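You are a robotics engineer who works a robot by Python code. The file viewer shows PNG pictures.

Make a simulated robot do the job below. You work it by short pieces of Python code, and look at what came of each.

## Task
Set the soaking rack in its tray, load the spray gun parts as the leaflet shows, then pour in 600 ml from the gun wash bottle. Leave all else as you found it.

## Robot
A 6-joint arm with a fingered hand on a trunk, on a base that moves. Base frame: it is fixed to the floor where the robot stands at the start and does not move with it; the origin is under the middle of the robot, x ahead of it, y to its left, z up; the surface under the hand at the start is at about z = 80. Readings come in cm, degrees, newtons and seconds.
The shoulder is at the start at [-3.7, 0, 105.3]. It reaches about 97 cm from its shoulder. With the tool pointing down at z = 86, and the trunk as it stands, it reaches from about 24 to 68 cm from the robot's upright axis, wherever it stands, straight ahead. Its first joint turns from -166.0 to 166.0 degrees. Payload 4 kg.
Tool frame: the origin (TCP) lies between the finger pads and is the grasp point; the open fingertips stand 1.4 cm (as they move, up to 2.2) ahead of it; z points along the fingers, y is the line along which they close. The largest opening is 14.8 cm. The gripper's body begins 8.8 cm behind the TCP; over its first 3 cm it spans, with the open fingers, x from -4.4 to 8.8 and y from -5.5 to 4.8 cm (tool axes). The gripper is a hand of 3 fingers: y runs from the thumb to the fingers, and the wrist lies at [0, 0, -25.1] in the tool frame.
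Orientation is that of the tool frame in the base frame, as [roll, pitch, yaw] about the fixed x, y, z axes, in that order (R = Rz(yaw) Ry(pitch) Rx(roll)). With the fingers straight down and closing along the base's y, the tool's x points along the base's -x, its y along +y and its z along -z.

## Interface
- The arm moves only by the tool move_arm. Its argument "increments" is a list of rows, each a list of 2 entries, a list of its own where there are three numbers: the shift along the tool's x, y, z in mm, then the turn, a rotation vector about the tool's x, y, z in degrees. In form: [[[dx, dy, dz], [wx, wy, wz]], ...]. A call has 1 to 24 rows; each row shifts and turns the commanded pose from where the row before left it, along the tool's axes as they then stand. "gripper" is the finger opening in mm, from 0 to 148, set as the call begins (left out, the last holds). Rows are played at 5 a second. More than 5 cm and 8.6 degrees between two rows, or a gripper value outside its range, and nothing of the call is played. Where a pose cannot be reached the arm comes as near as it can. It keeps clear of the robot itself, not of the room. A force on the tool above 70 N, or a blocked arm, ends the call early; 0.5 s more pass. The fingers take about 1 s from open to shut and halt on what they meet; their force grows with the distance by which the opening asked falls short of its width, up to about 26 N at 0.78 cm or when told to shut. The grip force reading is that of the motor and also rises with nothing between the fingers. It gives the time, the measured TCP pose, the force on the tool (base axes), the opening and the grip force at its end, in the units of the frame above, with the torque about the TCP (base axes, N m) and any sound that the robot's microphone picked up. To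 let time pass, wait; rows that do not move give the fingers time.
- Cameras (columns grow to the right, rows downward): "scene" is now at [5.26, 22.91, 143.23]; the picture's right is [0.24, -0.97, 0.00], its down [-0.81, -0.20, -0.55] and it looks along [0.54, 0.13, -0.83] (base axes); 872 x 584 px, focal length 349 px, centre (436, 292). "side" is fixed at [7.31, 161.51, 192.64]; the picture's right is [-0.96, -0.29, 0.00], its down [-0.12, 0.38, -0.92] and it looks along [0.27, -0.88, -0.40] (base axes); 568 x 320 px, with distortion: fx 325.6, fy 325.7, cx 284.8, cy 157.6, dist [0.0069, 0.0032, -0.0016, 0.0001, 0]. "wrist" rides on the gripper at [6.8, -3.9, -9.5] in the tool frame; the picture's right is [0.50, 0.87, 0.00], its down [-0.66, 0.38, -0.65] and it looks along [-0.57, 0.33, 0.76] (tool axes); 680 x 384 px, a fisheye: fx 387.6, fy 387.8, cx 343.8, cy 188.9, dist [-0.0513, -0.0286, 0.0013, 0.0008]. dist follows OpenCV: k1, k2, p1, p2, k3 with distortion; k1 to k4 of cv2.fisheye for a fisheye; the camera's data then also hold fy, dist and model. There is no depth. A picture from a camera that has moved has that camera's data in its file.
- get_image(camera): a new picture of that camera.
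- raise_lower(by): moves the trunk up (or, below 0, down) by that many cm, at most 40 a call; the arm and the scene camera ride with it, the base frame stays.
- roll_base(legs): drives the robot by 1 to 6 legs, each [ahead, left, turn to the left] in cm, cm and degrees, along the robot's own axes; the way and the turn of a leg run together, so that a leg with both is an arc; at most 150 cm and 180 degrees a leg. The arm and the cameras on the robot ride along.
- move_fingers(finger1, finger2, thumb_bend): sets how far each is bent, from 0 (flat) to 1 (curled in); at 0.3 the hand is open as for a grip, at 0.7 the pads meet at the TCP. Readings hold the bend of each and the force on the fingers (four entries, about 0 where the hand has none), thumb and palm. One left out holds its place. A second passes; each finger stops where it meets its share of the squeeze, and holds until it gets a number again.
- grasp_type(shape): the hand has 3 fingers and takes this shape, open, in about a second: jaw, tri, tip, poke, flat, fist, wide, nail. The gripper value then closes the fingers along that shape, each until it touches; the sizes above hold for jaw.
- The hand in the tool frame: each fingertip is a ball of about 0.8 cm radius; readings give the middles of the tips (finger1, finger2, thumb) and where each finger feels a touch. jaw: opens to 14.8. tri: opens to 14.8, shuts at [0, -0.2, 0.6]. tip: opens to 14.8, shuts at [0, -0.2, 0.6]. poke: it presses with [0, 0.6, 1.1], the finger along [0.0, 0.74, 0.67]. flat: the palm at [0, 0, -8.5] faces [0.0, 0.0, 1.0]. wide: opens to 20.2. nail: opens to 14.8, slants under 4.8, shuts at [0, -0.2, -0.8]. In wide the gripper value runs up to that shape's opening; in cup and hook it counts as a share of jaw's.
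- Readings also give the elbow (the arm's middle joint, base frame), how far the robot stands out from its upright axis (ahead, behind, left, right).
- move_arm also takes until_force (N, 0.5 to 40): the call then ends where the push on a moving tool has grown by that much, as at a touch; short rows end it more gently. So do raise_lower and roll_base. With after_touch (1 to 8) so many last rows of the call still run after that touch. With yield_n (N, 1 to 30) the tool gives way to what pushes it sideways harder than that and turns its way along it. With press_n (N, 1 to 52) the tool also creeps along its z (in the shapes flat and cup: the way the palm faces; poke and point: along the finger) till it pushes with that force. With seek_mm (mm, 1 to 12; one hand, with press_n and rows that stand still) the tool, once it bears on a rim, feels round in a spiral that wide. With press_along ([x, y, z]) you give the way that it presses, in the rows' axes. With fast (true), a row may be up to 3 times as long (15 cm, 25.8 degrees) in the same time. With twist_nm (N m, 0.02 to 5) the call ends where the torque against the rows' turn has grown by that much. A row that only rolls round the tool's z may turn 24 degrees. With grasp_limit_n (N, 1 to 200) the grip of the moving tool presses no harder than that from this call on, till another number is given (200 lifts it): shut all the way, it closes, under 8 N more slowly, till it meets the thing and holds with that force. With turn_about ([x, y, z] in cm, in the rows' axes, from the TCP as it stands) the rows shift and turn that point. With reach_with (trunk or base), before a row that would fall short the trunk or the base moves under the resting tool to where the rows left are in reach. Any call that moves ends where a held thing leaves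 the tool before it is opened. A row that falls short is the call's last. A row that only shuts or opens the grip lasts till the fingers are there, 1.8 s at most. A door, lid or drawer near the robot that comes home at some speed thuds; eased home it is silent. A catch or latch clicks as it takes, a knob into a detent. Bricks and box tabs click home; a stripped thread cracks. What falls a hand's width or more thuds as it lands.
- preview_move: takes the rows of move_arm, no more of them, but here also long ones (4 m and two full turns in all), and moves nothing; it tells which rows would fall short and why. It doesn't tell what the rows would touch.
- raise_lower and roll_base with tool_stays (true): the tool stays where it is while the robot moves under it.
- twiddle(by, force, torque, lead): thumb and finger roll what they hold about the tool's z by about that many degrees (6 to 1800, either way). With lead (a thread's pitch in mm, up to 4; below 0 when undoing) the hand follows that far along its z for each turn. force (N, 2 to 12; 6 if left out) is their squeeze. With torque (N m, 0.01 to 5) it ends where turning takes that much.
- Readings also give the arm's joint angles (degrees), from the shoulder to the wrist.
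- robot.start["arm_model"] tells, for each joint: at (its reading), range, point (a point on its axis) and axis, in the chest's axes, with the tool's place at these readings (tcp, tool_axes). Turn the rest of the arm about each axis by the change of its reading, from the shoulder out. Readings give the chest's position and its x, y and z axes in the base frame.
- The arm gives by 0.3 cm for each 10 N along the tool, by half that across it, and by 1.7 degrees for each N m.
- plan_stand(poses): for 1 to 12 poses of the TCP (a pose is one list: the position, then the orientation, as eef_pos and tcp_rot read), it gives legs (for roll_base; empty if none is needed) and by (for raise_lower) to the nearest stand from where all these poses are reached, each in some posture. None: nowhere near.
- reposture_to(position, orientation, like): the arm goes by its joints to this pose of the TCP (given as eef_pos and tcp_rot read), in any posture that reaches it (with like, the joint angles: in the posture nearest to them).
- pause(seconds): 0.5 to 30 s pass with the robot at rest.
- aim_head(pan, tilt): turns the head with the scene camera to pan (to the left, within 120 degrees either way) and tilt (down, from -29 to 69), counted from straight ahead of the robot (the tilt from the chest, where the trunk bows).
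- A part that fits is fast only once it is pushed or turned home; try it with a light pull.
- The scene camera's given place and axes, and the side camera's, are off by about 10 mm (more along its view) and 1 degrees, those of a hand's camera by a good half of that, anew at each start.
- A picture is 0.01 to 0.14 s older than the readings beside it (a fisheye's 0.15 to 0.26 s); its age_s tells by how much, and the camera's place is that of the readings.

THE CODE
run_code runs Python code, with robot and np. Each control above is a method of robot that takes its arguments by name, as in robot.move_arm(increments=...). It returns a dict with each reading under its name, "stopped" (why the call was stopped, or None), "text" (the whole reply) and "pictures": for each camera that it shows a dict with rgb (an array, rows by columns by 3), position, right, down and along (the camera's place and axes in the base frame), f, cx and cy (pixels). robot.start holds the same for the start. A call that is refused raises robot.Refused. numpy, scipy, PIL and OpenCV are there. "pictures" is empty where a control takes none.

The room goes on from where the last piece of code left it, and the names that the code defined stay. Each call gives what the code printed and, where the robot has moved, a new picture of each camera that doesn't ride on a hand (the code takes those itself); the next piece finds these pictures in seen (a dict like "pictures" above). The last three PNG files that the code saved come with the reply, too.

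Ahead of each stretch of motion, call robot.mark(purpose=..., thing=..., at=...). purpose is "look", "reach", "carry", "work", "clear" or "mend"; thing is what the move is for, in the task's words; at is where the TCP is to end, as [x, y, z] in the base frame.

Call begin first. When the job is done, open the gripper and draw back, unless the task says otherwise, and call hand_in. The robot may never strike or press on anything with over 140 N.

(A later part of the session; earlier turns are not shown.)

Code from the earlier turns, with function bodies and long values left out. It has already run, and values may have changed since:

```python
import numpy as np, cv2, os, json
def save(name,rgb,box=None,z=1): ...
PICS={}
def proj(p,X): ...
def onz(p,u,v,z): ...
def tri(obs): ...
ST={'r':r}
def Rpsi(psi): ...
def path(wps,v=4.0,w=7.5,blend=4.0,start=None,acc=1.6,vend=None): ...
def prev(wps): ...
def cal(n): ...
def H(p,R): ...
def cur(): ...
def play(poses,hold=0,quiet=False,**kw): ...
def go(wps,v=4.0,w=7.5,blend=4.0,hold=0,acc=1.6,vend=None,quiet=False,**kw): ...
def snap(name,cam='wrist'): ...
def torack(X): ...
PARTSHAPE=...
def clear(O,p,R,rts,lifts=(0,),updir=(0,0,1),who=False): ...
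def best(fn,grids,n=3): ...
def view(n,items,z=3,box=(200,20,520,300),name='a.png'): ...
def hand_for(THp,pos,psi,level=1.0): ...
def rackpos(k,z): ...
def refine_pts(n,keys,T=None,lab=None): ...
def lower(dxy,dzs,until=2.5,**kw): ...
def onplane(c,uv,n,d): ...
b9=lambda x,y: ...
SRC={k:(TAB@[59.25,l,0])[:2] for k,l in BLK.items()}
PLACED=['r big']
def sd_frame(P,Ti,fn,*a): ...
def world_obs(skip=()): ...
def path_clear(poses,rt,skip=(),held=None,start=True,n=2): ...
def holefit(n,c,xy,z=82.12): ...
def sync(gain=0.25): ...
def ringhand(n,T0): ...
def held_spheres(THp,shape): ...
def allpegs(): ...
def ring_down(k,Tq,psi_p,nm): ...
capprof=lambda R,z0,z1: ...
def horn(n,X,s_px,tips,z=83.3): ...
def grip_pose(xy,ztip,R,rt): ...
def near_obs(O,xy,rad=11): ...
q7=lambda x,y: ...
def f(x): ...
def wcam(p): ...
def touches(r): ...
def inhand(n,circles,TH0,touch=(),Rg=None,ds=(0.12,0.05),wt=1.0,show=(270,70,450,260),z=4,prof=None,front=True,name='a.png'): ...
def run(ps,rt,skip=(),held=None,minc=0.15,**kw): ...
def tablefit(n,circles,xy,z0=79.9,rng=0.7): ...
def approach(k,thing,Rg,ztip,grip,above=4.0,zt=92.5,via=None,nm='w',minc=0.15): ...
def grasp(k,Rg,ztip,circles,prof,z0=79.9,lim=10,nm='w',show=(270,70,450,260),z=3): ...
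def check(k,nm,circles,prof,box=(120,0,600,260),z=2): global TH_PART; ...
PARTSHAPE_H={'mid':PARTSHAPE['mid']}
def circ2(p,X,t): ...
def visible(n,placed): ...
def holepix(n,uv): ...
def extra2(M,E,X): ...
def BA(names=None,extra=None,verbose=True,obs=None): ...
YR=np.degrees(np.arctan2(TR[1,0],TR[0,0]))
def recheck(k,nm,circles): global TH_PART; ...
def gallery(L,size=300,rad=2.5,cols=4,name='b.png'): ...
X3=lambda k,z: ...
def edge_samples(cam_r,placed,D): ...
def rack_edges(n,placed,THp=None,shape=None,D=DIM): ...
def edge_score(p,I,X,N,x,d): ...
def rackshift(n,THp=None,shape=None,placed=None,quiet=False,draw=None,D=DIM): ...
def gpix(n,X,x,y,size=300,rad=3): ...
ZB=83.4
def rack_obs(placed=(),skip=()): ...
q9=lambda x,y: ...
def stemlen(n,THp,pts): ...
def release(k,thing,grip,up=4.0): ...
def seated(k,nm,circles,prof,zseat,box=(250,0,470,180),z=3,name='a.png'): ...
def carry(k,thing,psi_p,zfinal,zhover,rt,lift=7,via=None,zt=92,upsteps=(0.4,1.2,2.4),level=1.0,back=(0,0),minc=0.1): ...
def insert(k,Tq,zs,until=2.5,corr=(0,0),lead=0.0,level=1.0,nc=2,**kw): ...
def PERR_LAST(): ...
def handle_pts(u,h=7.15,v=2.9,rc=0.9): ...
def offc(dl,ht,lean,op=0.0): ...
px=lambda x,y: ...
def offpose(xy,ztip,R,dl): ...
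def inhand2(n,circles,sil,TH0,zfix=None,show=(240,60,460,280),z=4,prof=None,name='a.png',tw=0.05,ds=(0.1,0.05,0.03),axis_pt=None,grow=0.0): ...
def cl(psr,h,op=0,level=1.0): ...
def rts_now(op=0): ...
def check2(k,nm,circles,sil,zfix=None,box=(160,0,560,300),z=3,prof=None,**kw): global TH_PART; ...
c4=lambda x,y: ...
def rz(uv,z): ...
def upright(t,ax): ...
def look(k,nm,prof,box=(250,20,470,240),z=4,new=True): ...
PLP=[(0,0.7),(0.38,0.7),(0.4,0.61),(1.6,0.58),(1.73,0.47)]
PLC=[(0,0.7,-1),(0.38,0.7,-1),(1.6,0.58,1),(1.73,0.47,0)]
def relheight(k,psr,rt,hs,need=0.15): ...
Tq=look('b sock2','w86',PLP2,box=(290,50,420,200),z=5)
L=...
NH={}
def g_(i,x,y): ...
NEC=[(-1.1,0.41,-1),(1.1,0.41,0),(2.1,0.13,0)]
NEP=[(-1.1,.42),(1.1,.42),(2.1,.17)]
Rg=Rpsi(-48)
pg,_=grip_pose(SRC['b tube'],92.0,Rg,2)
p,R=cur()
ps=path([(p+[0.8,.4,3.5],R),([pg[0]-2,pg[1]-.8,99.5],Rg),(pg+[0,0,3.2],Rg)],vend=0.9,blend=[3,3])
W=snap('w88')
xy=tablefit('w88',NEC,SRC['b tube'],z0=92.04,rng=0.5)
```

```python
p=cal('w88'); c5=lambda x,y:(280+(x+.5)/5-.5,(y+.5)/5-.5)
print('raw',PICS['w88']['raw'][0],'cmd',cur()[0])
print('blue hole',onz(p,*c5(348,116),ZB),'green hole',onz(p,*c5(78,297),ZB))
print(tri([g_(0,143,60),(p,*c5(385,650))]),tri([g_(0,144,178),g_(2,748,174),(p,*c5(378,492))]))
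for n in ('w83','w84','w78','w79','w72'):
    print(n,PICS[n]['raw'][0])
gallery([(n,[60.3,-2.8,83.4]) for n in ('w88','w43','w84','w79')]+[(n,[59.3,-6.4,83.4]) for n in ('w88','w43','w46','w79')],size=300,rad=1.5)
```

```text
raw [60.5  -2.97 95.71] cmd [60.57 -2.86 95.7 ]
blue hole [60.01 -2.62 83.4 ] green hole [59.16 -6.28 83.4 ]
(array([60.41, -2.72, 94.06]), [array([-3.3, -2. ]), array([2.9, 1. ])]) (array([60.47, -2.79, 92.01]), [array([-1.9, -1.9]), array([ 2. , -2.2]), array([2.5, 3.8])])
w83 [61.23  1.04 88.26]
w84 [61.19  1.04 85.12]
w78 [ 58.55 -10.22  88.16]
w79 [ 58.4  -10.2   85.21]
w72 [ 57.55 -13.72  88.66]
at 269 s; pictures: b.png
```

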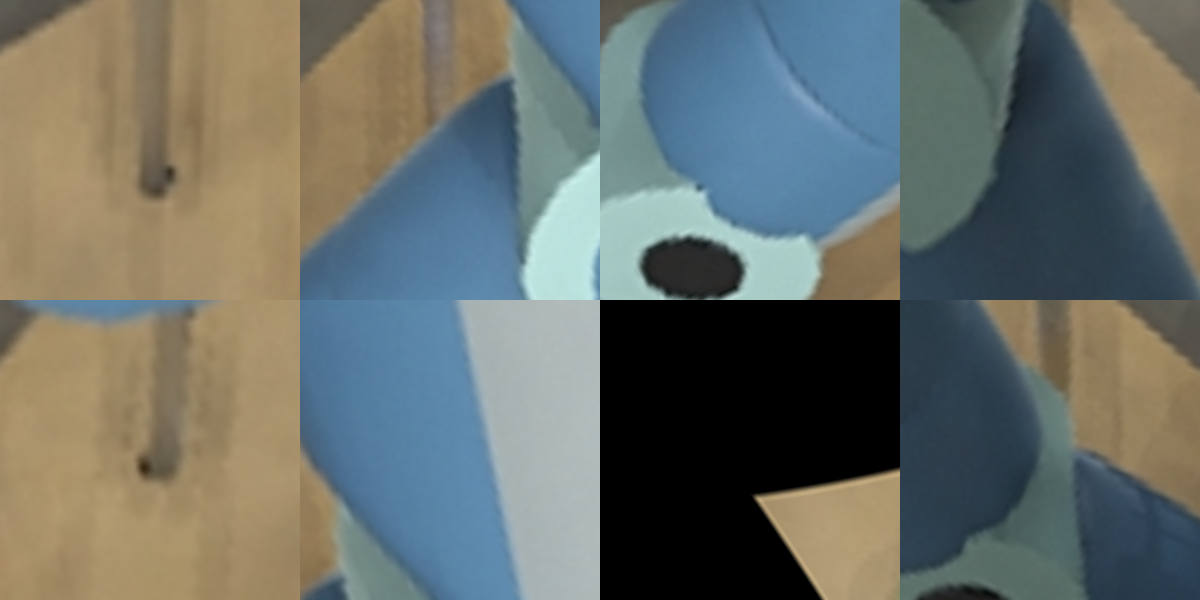

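```python
HOLE={'b tube':np.array([60.01,-2.62])}
xy=SRC['b tube']=np.array([60.13,-2.67]); sync(); pg,_=grip_pose(xy,92.0,Rg,2); p,R=cur()
r=go([(pg+[0,0,(p[2]-pg[2])*.7],Rg),(pg,Rg)],v=1.5,acc=0.8,vend=0.6,blend=0.5)
r=play([cur()],hold=2,gripper=0,grasp_limit_n=8); W=snap('w89'); print(r['fingertips'],r['finger forces'],W['raw'][0])
save('a.png',W['rgb'],box=(280,0,440,240),z=4)
```

```text
t 269.9 p [60.45, -2.76, 92.51] psi -48.2 zax [-0.001, 0.003, -1.0] F [-0.7, -0.2, 0.1] T [-0.03, -0.02, 0.02] w 2.22 g 0.1 ff [0.0, 0.0, 0.0]   ["joints allow a turn about the tool's z of: [170.0, -160.0]"]
t 271.4 p [60.44, -2.76, 92.52] psi -48.2 zax [-0.001, 0.003, -1.0] F [-0.4, -0.1, -0.1] T [0.0, 0.02, 0.02] w 0.51 g 8.7 ff [7.2, 7.2, 0.0]   ['mean force: [-0.09, -0.15, -0.03]', 'touch: [[0.32, 0.23, 0.55], [-0.4, 0.22, 0.56], [0.01, -0.39, 0.42]]', "joints allow a turn about the tool's z of: [170.0, -160.0]"]
[[0.75, 0.47, 0.56], [-0.9, 0.44, 0.56], [0.01, -1.05, 0.44]] [7.2, 7.2, 0.0, 0.0, 6.9, 0.1] [60.36 -2.81 92.54]
at 271 s; pictures: scene, side, a.png
```

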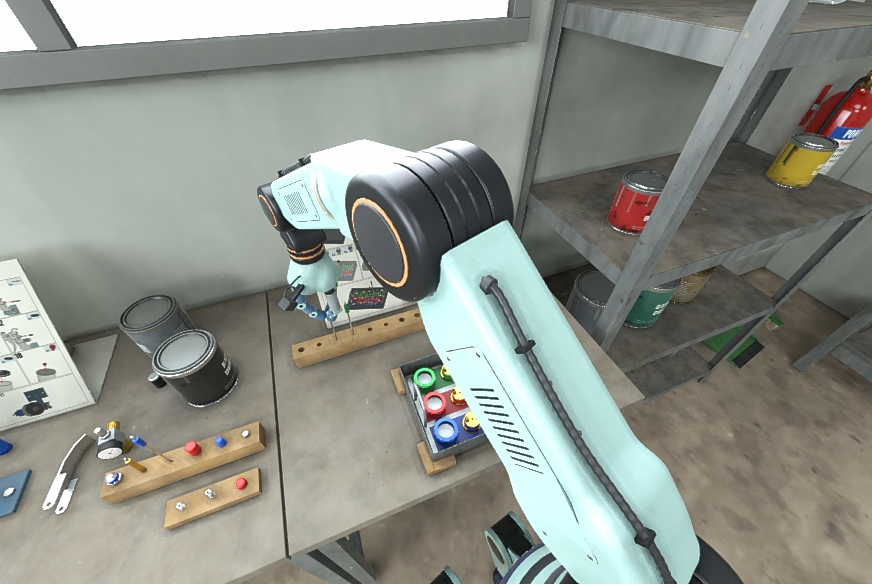

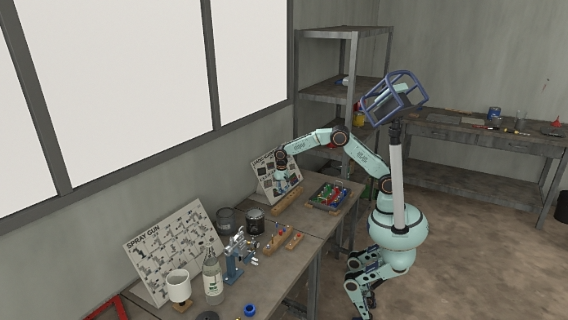

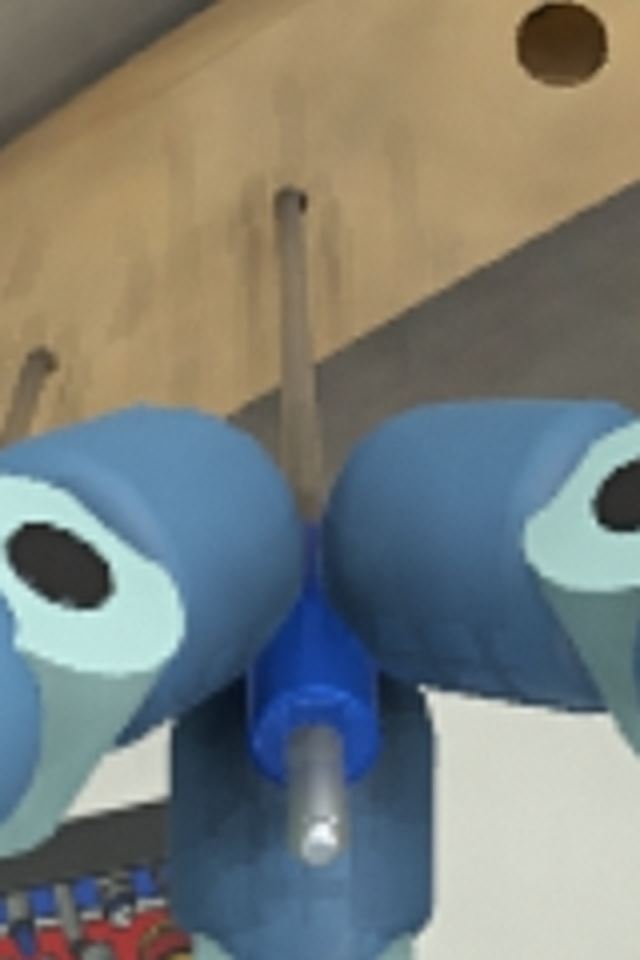

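```python
p=wcam(PICS['w89']); c4=lambda x,y:(280+(x+.5)/4-.5,(y+.5)/4-.5)
foot=onz(p,*c4(290,202),92.53-ZB); top=onz(p,*c4(319,838),92.53-94.1); print(foot,top)
ax=top-foot; ax/=np.linalg.norm(ax); NL=12.0   # head middle to point, upper bound
hd=foot+ax*(foot[2]-0.49)/-ax[2]; print('head middle in tool',hd,ax)
TH_PART=upright(hd-ax*NL,ax); PARTSHAPE_H['tube']=[(0.14,0,NL-1.1),(0.42,NL-1.1,NL+1.1)]
sync(); r=carry('b tube','blue needle',-30-YR,0.5,5.7,1.0,lift=7.3,zt=100,upsteps=(0.3,0.9,1.8,2.8,3.9),back=(-0.6,0),minc=0.3,level=0.7)
W=snap('w90'); snap('s90','scene'); save('a.png',W['rgb'],box=(280,0,440,240),z=4)
Tq=H(*W['raw'])@TH_PART; gallery([('s90',Tq[:3,3]+[0,0,3]),('w90',Tq[:3,3]+[0,0,1])],size=600,rad=6,cols=2)
```

```text
[ 0.05 -0.05  9.13] [ 0.04 -0.01 -1.57]
head middle in tool [ 0.05 -0.02  0.49] [-0.  0. -1.]
[(1.86, 'block', 'held', np.float64(0.0)), (2.25, 'src g tube 1', 'held', np.float64(0.1))]
rows 27 clear [(1.79, 'src g tube 1', 'f2'), (2.04, 'src g tube 2', 'f2')]
Traceback (most recent call last):
  File "code156", line 6, in <module>
    sync(); r=carry('b tube','blue needle',-30-YR,0.5,5.7,1.0,lift=7.3,zt=100,upsteps=(0.3,0.9,1.8,2.8,3.9),back=(-0.6,0),minc=0.3,level=0.7)
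              ~~~~~^^^^^^^^^^^^^^^^^^^^^^^^^^^^^^^^^^^^^^^^^^^^^^^^^^^^^^^^^^^^^^^^^^^^^^^^^^^^^^^^^^^^^^^^^^^^^^^^^^^^^^^^^^^^^^^^^^^^^^^^^^
  File "code92", line 11, in carry
    return run(ps,rt,skip=[k],hold=2,minc=-0.15)
  File "code66", line 43, in run
    assert t_.startswith('every'),t_
           ~~~~~~~~~~~~~^^^^^^^^^
AssertionError: would fall short: row 13 (row 13: the arm would meet the robot's body; short by 1.3 cm and 3.0 degrees; another posture of the arm reaches the last pose; with reach_with the robot looks for a place from which the rows are in reach)
fingertips at the last pose, as now bent (base frame): [[25.8, -23.2, 98.3], [27.0, -22.0, 98.3], [27.5, -23.7, 98.4]]
at 271 s; pictures: scene, side
```

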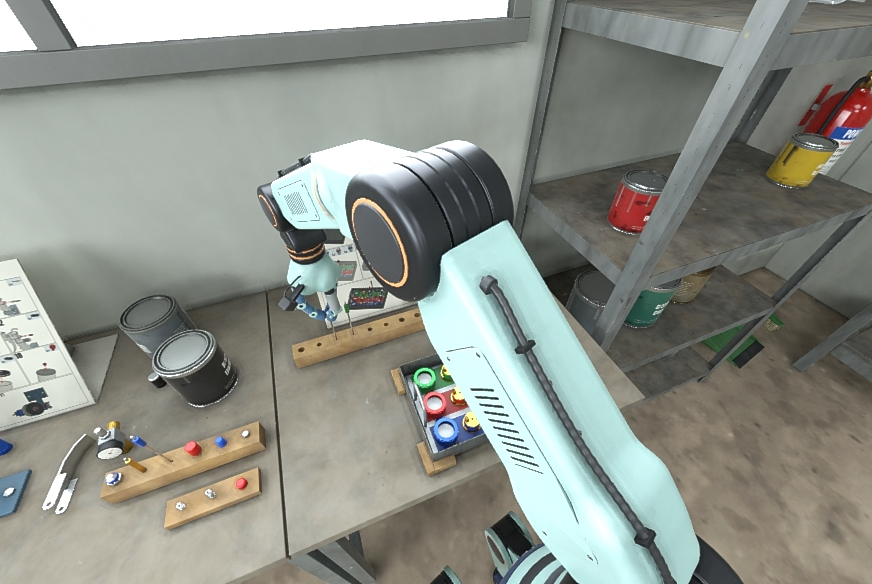

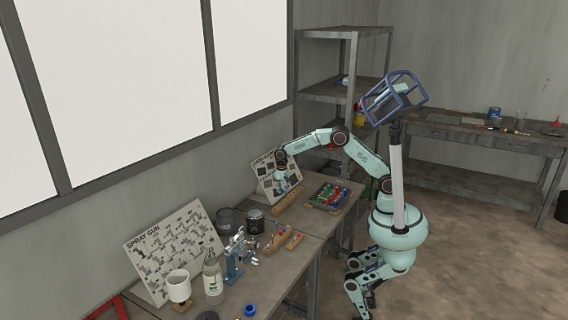

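```python
def carry_needle(k,thing,psi,hov=5.8,ztr=99.9,level=0.7,minc=0.5,back=(-0.8,-0.2),via=()):
    pf,Rf=hand_for(TH_PART,rackpos(k,0.4),psi,level); pa,Ra=hand_for(TH_PART,rackpos(k,hov),psi,level)
    robot.mark(purpose='carry',thing=thing,at=pf.tolist())
    HS=held_spheres(TH_PART,PARTSHAPE_H['tube']); p,R=cur(); up=[(p+[0,0,z],R) for z in (0.3,0.9,1.8,2.8,3.9)]
    d=p-pa; d[2]=0; d/=np.linalg.norm(d)
    ps=up+path([([p[0]+back[0],p[1]+back[1],ztr],R),*via,([*(pa+d*1.5)[:2],ztr],Ra),(pa,Ra)],vend=0.8,blend=[2.5]+[4]*len(via)+[1.2],start=up[-1],acc=2.2)
    c=path_clear(ps[len(up)-1:],1.0,skip=[k],held=HS,start=False,n=3); print(c); assert c[0][0]>minc
    return run(ps,1.0,skip=[k],hold=2,minc=0.3)
r=carry_needle('b tube','blue needle',-35)
W=snap('w90'); snap('s90','scene'); save('a.png',W['rgb'],box=(280,0,440,240),z=4)
Tq=H(*W['raw'])@TH_PART; gallery([('s90',Tq[:3,3]+[0,0,3]),('w90',Tq[:3,3]+[0,0,1])],size=600,rad=6,cols=2)
```

```text
[(1.82, 'block', 'held', np.float64(0.0)), (2.2, 'src g tube 1', 'held', np.float64(0.09)), (2.45, 'src g tube 2', 'held', np.float64(0.09))]
rows 19 clear [(1.79, 'src g tube 1', 'f2'), (2.04, 'src g tube 2', 'f2')]
t 275.8 p [26.7, -23.06, 99.07] psi -35.1 zax [0.004, -0.004, -1.0] F [0.3, -0.1, -0.6] T [0.01, -0.01, -0.01] w 0.51 g 8.5 ff [6.8, 6.7, 0.0]   ['mean force: [0.13, -0.18, -0.57]', 'touch: [[0.3, 0.17, 0.62], [-0.44, 0.18, 0.6], [-0.01, -0.44, 0.49]]', "joints allow a turn about the tool's z of: [230.0, -110.0]"]
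at 276 s; pictures: scene, side, a.png, b.png
```

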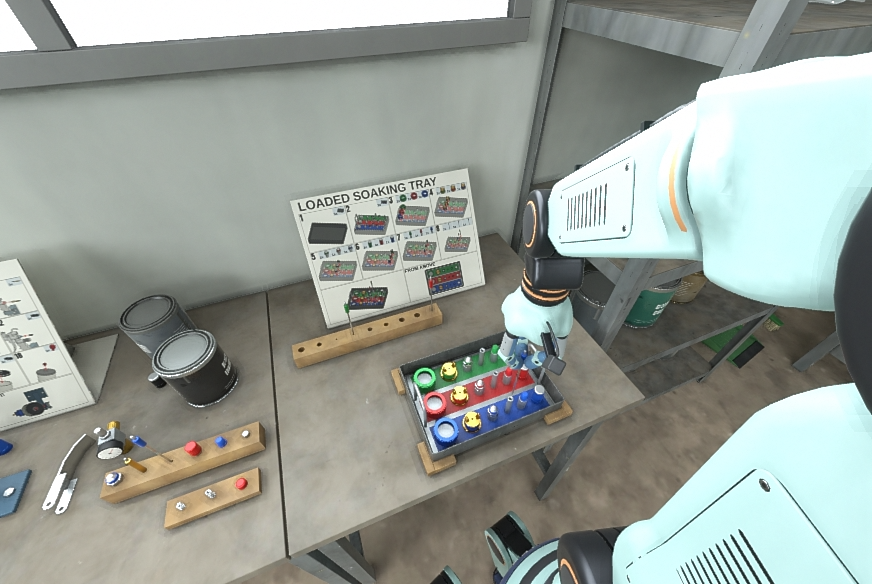

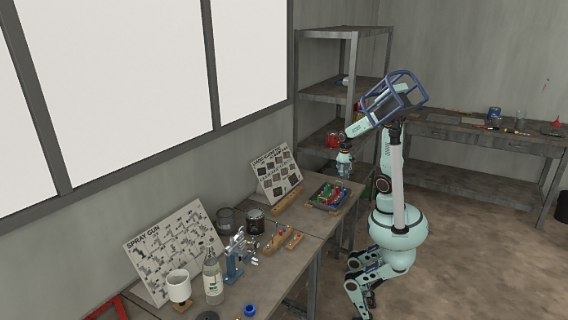

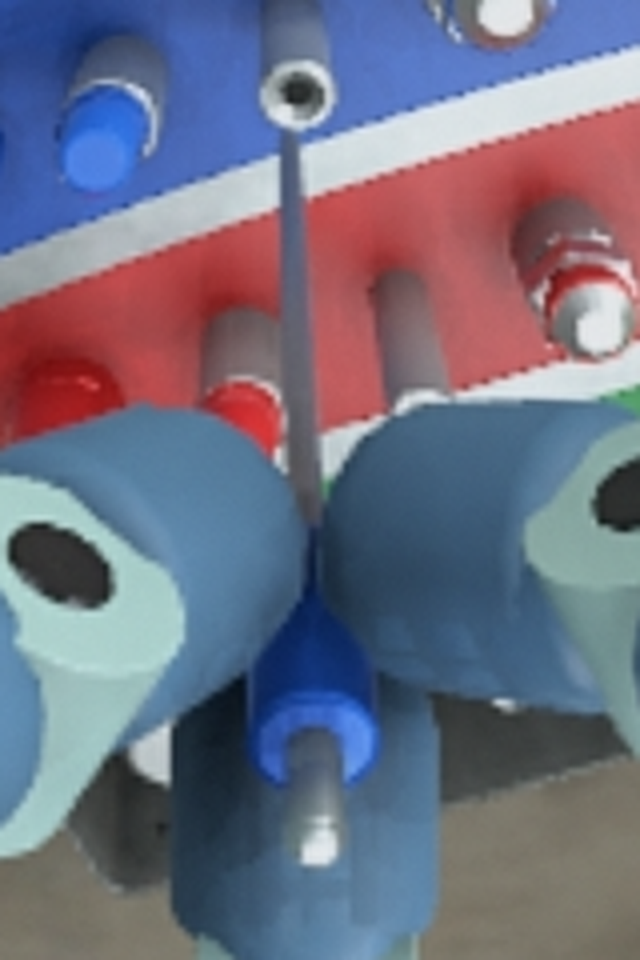

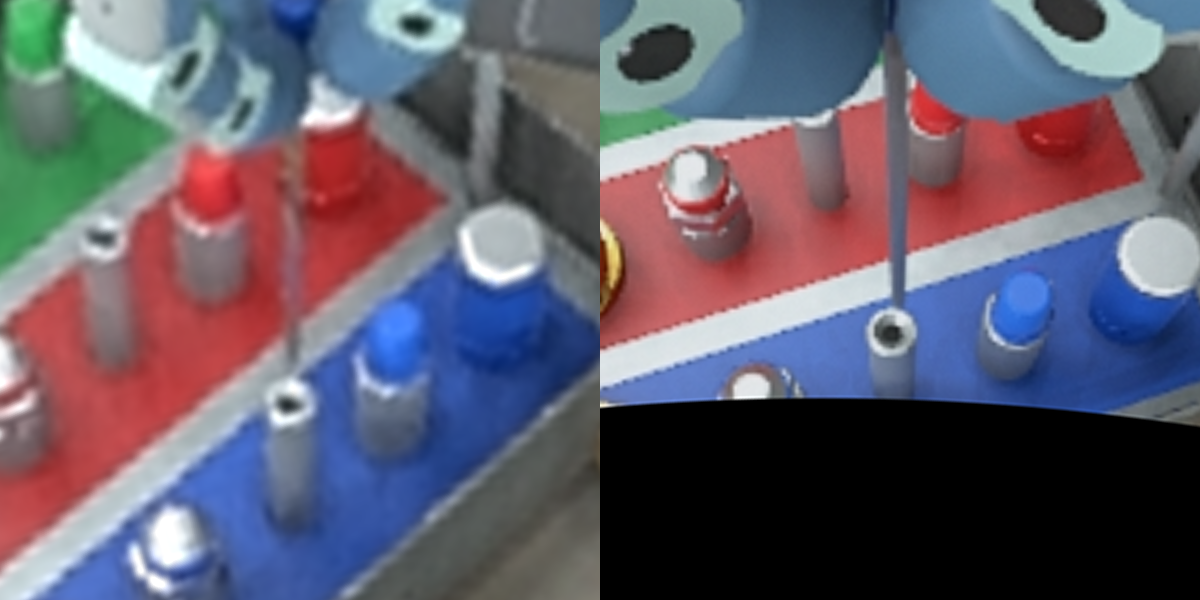

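```python
save('a.png',PICS['w90']['rgb'],box=(335,5,375,55),z=16)
p=wcam(PICS['w90']); top=onz(p,*c4(319,842),-1.57); print(top)
for z in (11,11.5,12,12.5): print(z,onz(p,*c4(288,127),z))
e=rackshift('w90',TH_PART,PARTSHAPE_H['tube']); pc=cal('w90'); print('mouth px',proj(pc,rackpos('b tube',4.96)),c4(297,94))
Th=H(PICS['w90']['raw'][0]+e,PICS['w90']['raw'][1]); print('mouth in tool',(np.linalg.inv(Th)@[*rackpos('b tube',4.96),1])[:3])
```

```text
[ 0.02  0.01 -1.57]
11 [ 0.37 -0.24 11.  ]
11.5 [ 0.23 -0.15 11.5 ]
12 [ 0.1  -0.06 12.  ]
12.5 [-0.04  0.02 12.5 ]
w90 rack shift [ 0.1   0.07  0.06 -0.05] mean score 5.1 n 254
mouth px [353.49  23.54] (353.875, 23.125)
mouth in tool [ 0.23  0.   13.29]
at 276 s; pictures: a.png
```

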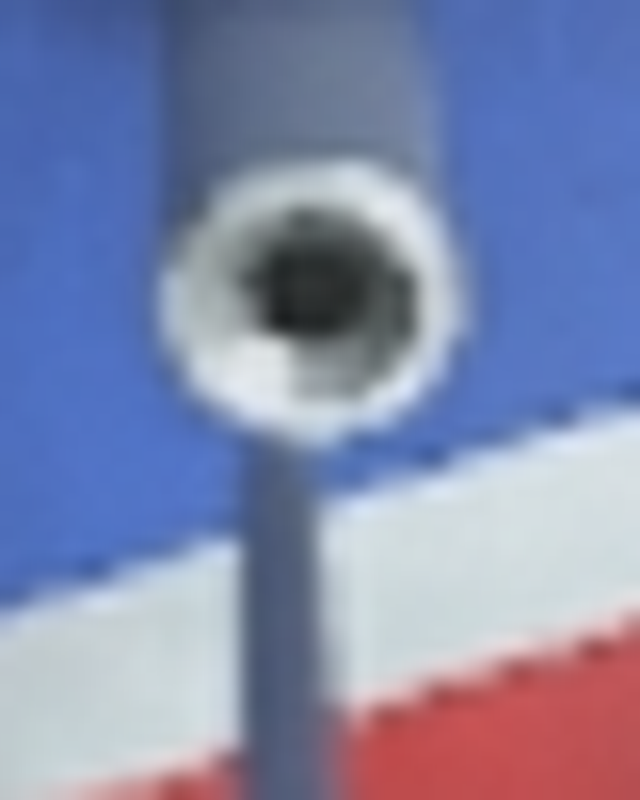

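```python
NL=11.65; PARTSHAPE_H['tube']=[(0.14,0,NL-1.1),(0.42,NL-1.1,NL+1.1)]; PARTSHAPE['tube']=[(0.3,5,NL-1),(0.7,NL-1.1,NL+1.1),(0.5,NL+1.1,NL+2.2)]
tip=np.array([0.04,-0.04,12.15]); TH_PART=upright(tip,np.array([0.02,0.01,-1.57])-tip)
Tq=Th@TH_PART; print(torack(Tq[:3,3]),Tq[:3,2])
zb=insert('b tube',Tq,[5.85,5.55,5.25,4.95,4.6,4.2,3.7,3.2,2.7,2.2,1.7,1.25,0.85,0.5],until=2.0,level=0.0)
W=snap('w91'); save('a.png',W['rgb'],box=(280,0,440,240),z=4)
```

```text
[ 3.42 -5.73  6.1 ] [0. 0. 1.]
t 278.9 p [26.69, -22.97, 93.51] psi -35.1 zax [0.004, -0.004, -1.0] F [-0.3, 0.5, -0.5] T [-0.03, 0.0, -0.03] w 0.51 g 8.5 ff [6.7, 6.9, 0.1]   ['touch: [[0.28, 0.27, 0.56], [-0.4, 0.2, 0.66], [0.01, -0.44, 0.47]]', "joints allow a turn about the tool's z of: [230.0, -110.0]"]
part origin now 0.50
at 279 s; pictures: scene, side, a.png
```

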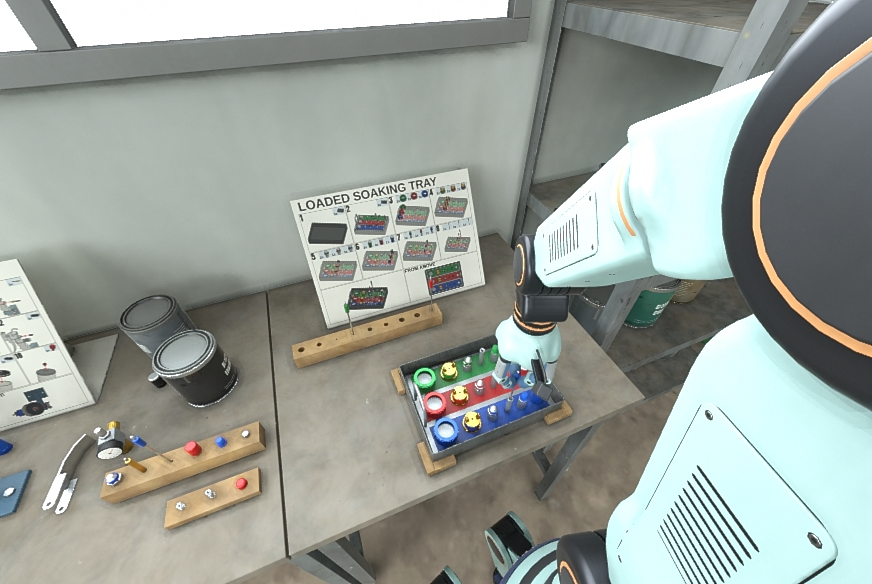

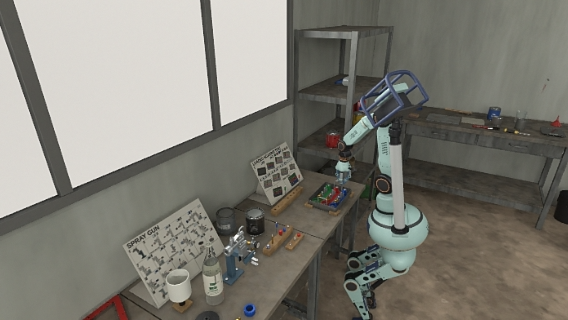

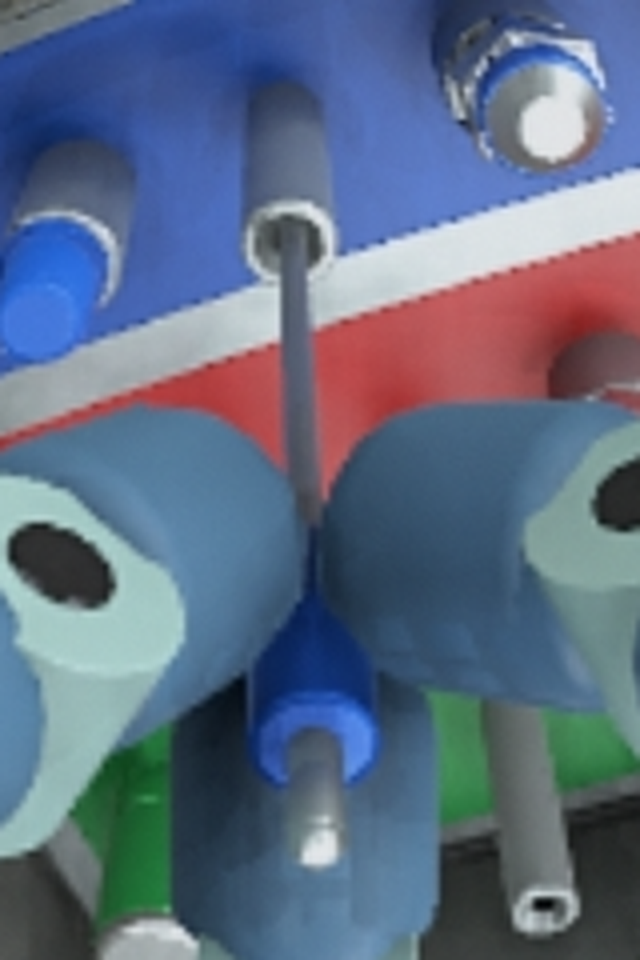

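```python
r=release('b tube','blue needle',24,up=4.0); PLACED.append('b tube')
W=snap('w92'); snap('s92','scene'); rackshift('w92')
X=rackpos('b tube',NL); view('w92',[(X,NEP,(255,255,0),np.eye(3))],box=(280,0,420,180),z=5)
gallery([('s92',X),('s92',rackpos('b tube',5))],size=500,rad=4,cols=2)
```

```text
t 281.5 p [26.67, -22.78, 97.37] psi -35.2 zax [0.001, -0.003, -1.0] F [-0.7, -0.6, 0.1] T [-0.02, 0.02, -0.04] w 2.56 g 0.0 ff [0.0, 0.1, 0.1]   ['mean force: [0.13, 0.2, 0.47]', "joints allow a turn about the tool's z of: [230.0, -110.0]"]
w92 rack shift [ 0.03 -0.17  0.03 -0.02] mean score 4.8 n 323
at 282 s; pictures: scene, side, a.png, b.png
```

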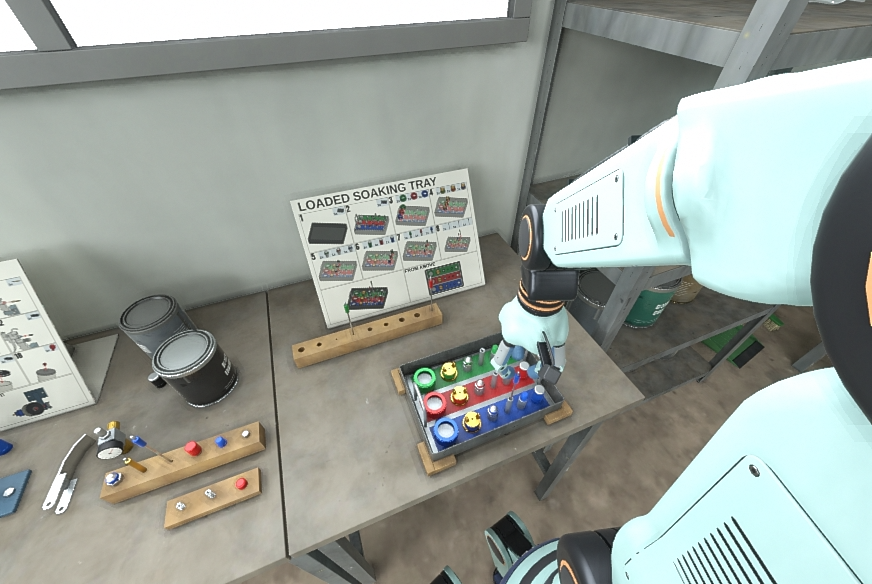

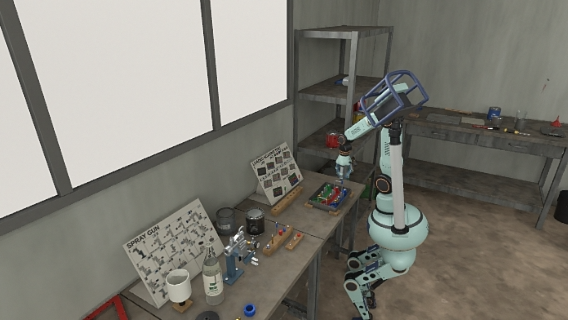

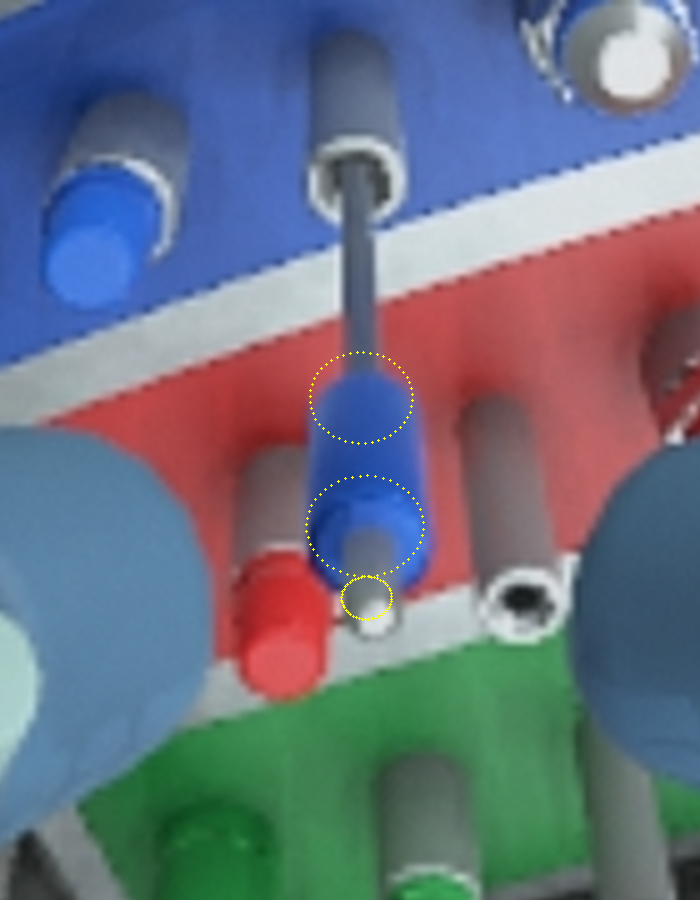

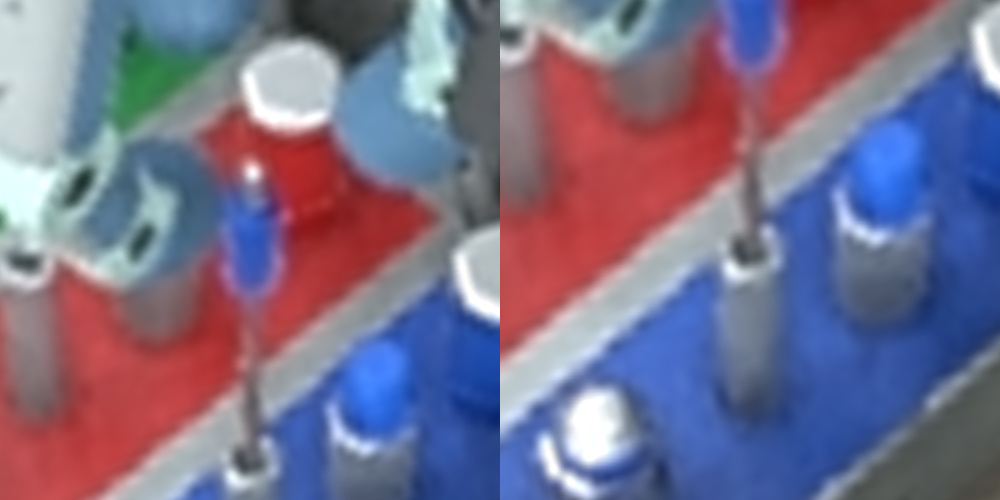

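```python
def reach_needle(k,thing,psi,nm,xy):
    global Rg
    sync(); Rg=Rpsi(psi); pg,_=grip_pose(xy,92.0,Rg,2); p,R=cur(); d=p-pg; d[2]=0; d/=np.linalg.norm(d)
    robot.mark(purpose='reach',thing=thing,at=pg.tolist())
    ps=path([([*(p-d*3)[:2],98.6],R),([*(pg+d*1.5)[:2],98.6],Rg),(pg+[0,0,3.2],Rg)],vend=0.9,blend=[2,2.5])
    r=run(ps,2.0,hold=2,minc=0.7); W=snap(nm); print(W['raw'][0])
    q=tablefit(nm,NEC,SRC[k],z0=92.04,rng=0.5)
    view(nm,[(np.array([*q,92.04]),NEP,(255,255,0),np.eye(3))],box=(280,0,420,180),z=5); return q
xy=reach_needle('r tube','red needle',-22,'w93',(55.05,-24.87))
```

```text
rows 11 clear [(1.04, 'src r tube 2', 'f2'), (1.35, 'src r tube 1', 'f2')]
t 284.2 p [55.02, -25.04, 95.6] psi -21.8 zax [-0.002, 0.003, -1.0] F [-0.1, 0.2, 0.1] T [0.0, 0.0, 0.0] w 2.56 g 0.0 ff [0.0, 0.0, 0.1]   ['mean force: [0.05, 0.47, 0.06]', "joints allow a turn about the tool's z of: [230.0, -110.0]"]
[ 55.15 -24.92  95.63]
found at [ 55.24 -24.88] moved [0.09 0.05] score 6.6
at 284 s; pictures: scene, side, a.png
```

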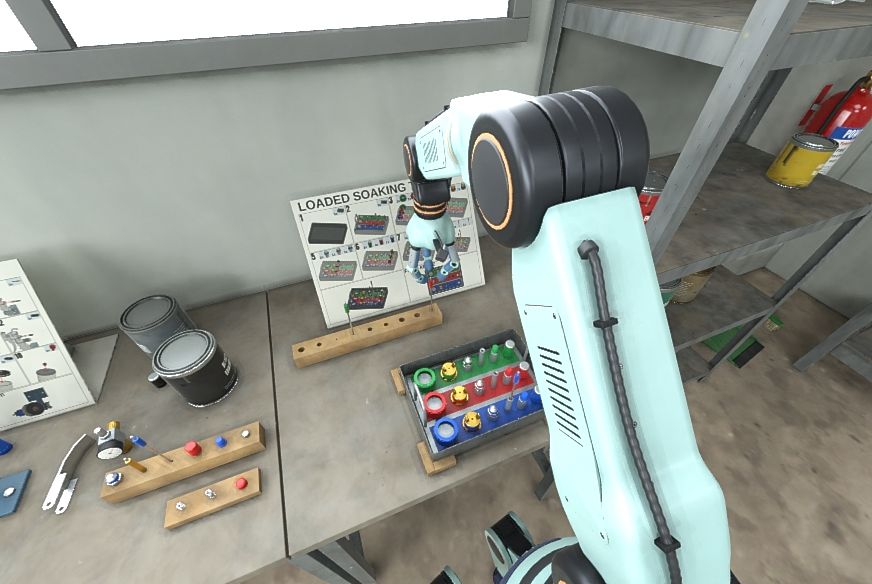

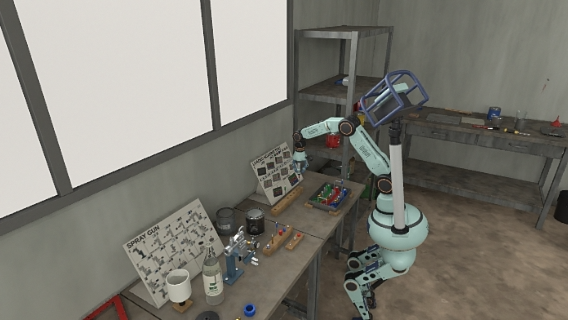

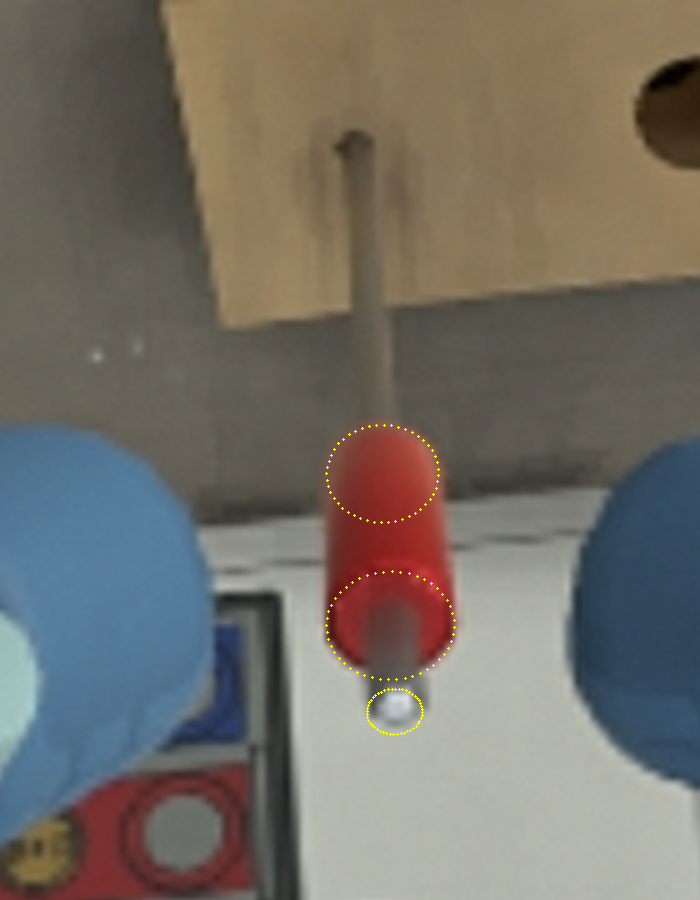

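```python
def grip_needle(k,nm0,hole_px,head,nm):
    ho=onz(cal(nm0),*c5(*hole_px),ZB)[:2]; xy=0.7*ho+0.3*head; print('hole',ho,'head',head)
    SRC[k]=xy; sync(); pg,_=grip_pose(xy,92.0,Rg,2); p,R=cur()
    r=go([(pg+[0,0,(p[2]-pg[2])*.7],Rg),(pg,Rg)],v=1.5,acc=0.8,vend=0.6,blend=0.5)
    r=play([cur()],hold=2,gripper=0,grasp_limit_n=8); W=snap(nm); print(r['fingertips'],r['finger forces'],W['raw'][0])
    save('a.png',W['rgb'],box=(280,0,440,240),z=4)
grip_needle('r tube','w93',(353,146),xy,'w94')
```

```text
hole [ 54.93 -24.9 ] head [ 55.24 -24.88]
t 285.3 p [54.92, -24.82, 92.66] psi -21.8 zax [-0.002, 0.003, -1.0] F [0.3, 0.0, -0.6] T [0.01, 0.02, -0.02] w 2.56 g 0.0 ff [0.0, 0.1, 0.1]   ["joints allow a turn about the tool's z of: [230.0, -110.0]"]
t 287.1 p [54.93, -24.83, 92.67] psi -21.8 zax [-0.002, 0.003, -1.0] F [0.6, 0.2, 0.1] T [0.0, 0.02, -0.02] w 0.51 g 7.6 ff [7.1, 6.0, 0.1]   ['mean force: [-0.1, 0.13, 0.17]', 'touch: [[0.53, 0.32, 0.49], [-0.32, 0.4, 0.57], [-0.02, -0.23, 0.44]]', "joints allow a turn about the tool's z of: [230.0, -110.0]"]
[[1.15, 0.65, 0.5], [-0.79, 0.53, 0.43], [-0.05, -0.76, 0.53]] [7.1, 6.0, 0.1, 0.0, 6.3, 0.0] [ 54.96 -24.78  92.58]
at 287 s; pictures: scene, side, a.png
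```

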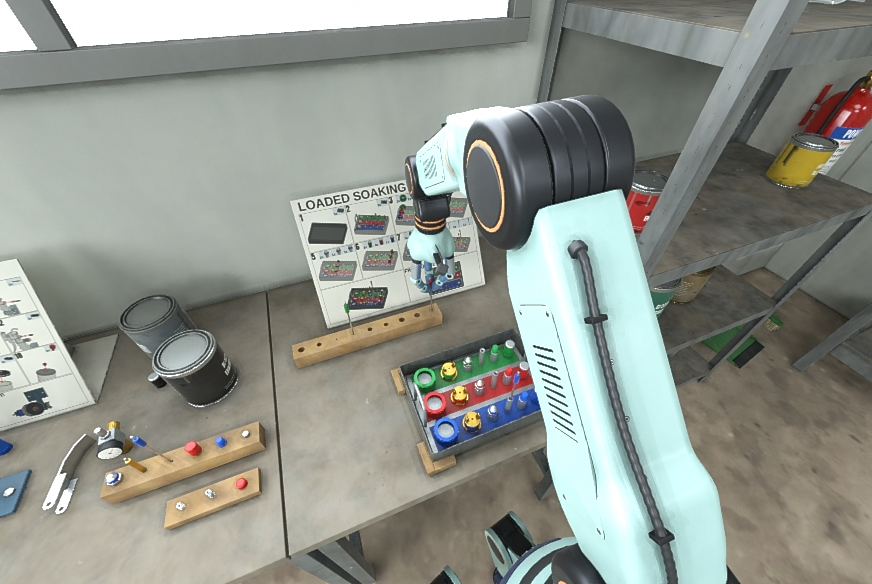

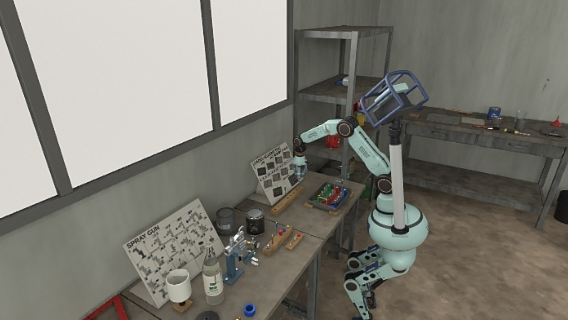

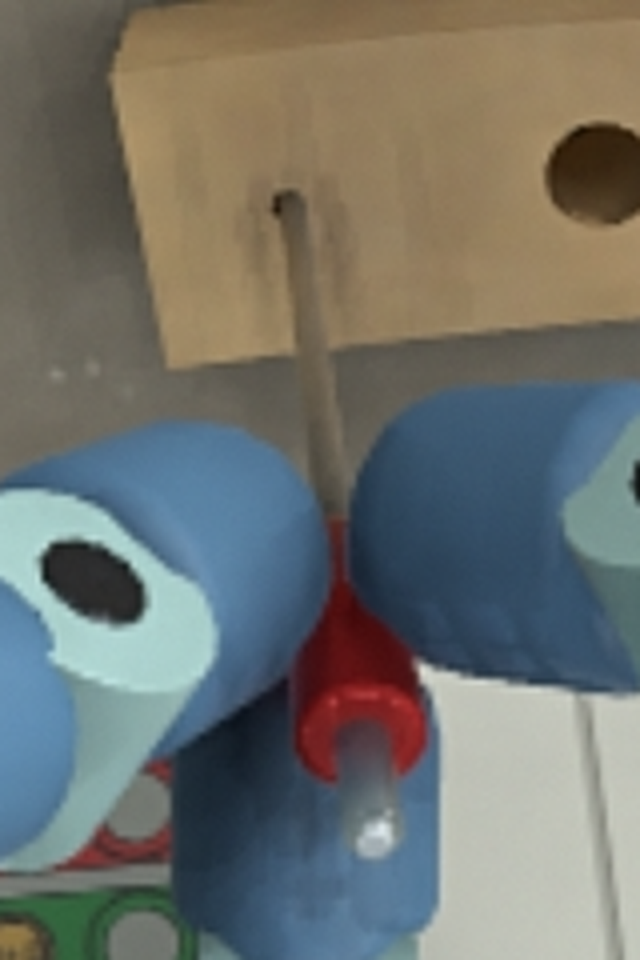

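```python
def needle_th(nm,foot_px,top_px):
    p=wcam(PICS[nm]); zt=(PICS[nm]['raw'][0][2]+ST['r']['eef_pos'][2])/2
    foot=onz(p,*c4(*foot_px),zt-ZB); top=onz(p,*c4(*top_px),zt-94.1); ax=top-foot; ax/=np.linalg.norm(ax); print(foot,top,ax)
    return upright(top-ax*(NL+2.06),ax)
TH_PART=needle_th('w94',(291,205),(375,833)); print(TH_PART[:3,3])
sync(); r=carry_needle('r tube','red needle',-15,hov=5.9,ztr=99.7,level=1.0)
W=snap('w95'); snap('s95','scene'); save('a.png',W['rgb'],box=(280,0,440,240),z=4); save('c.png',W['rgb'],box=(330,0,380,60),z=14)
Tq=H(*W['raw'])@TH_PART; gallery([('s95',Tq[:3,3]+[0,0,3])],size=600,rad=6,cols=1)
```

```text
[-0.01 -0.    9.22] [ 0.18  0.32 -1.48] [ 0.02  0.03 -1.  ]
[-0.06 -0.09 12.23]
[(1.83, 'g tube', 'held', np.float64(0.7)), (2.03, 'block', 'held', np.float64(0.0)), (2.65, 'part r sock2 1', 'held', np.float64(0.96))]
rows 15 clear [(5.15, 'part b tube 2', 'f1'), (5.75, 'part b tube 1', 'f1')]
t 290.7 p [32.32, -24.96, 98.88] psi -14.7 zax [0.007, 0.032, -0.999] F [0.1, 0.6, -0.5] T [-0.04, 0.03, -0.02] w 0.52 g 8.1 ff [7.8, 6.4, 0.0]   ['mean force: [0.07, 0.17, -0.16]', 'touch: [[0.51, 0.42, 0.52], [-0.3, 0.42, 0.57], [0.16, -0.17, 0.47]]', "joints allow a turn about the tool's z of: [250.0, -90.0]"]
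at 291 s; pictures: scene, side, a.png, c.png, b.png
```

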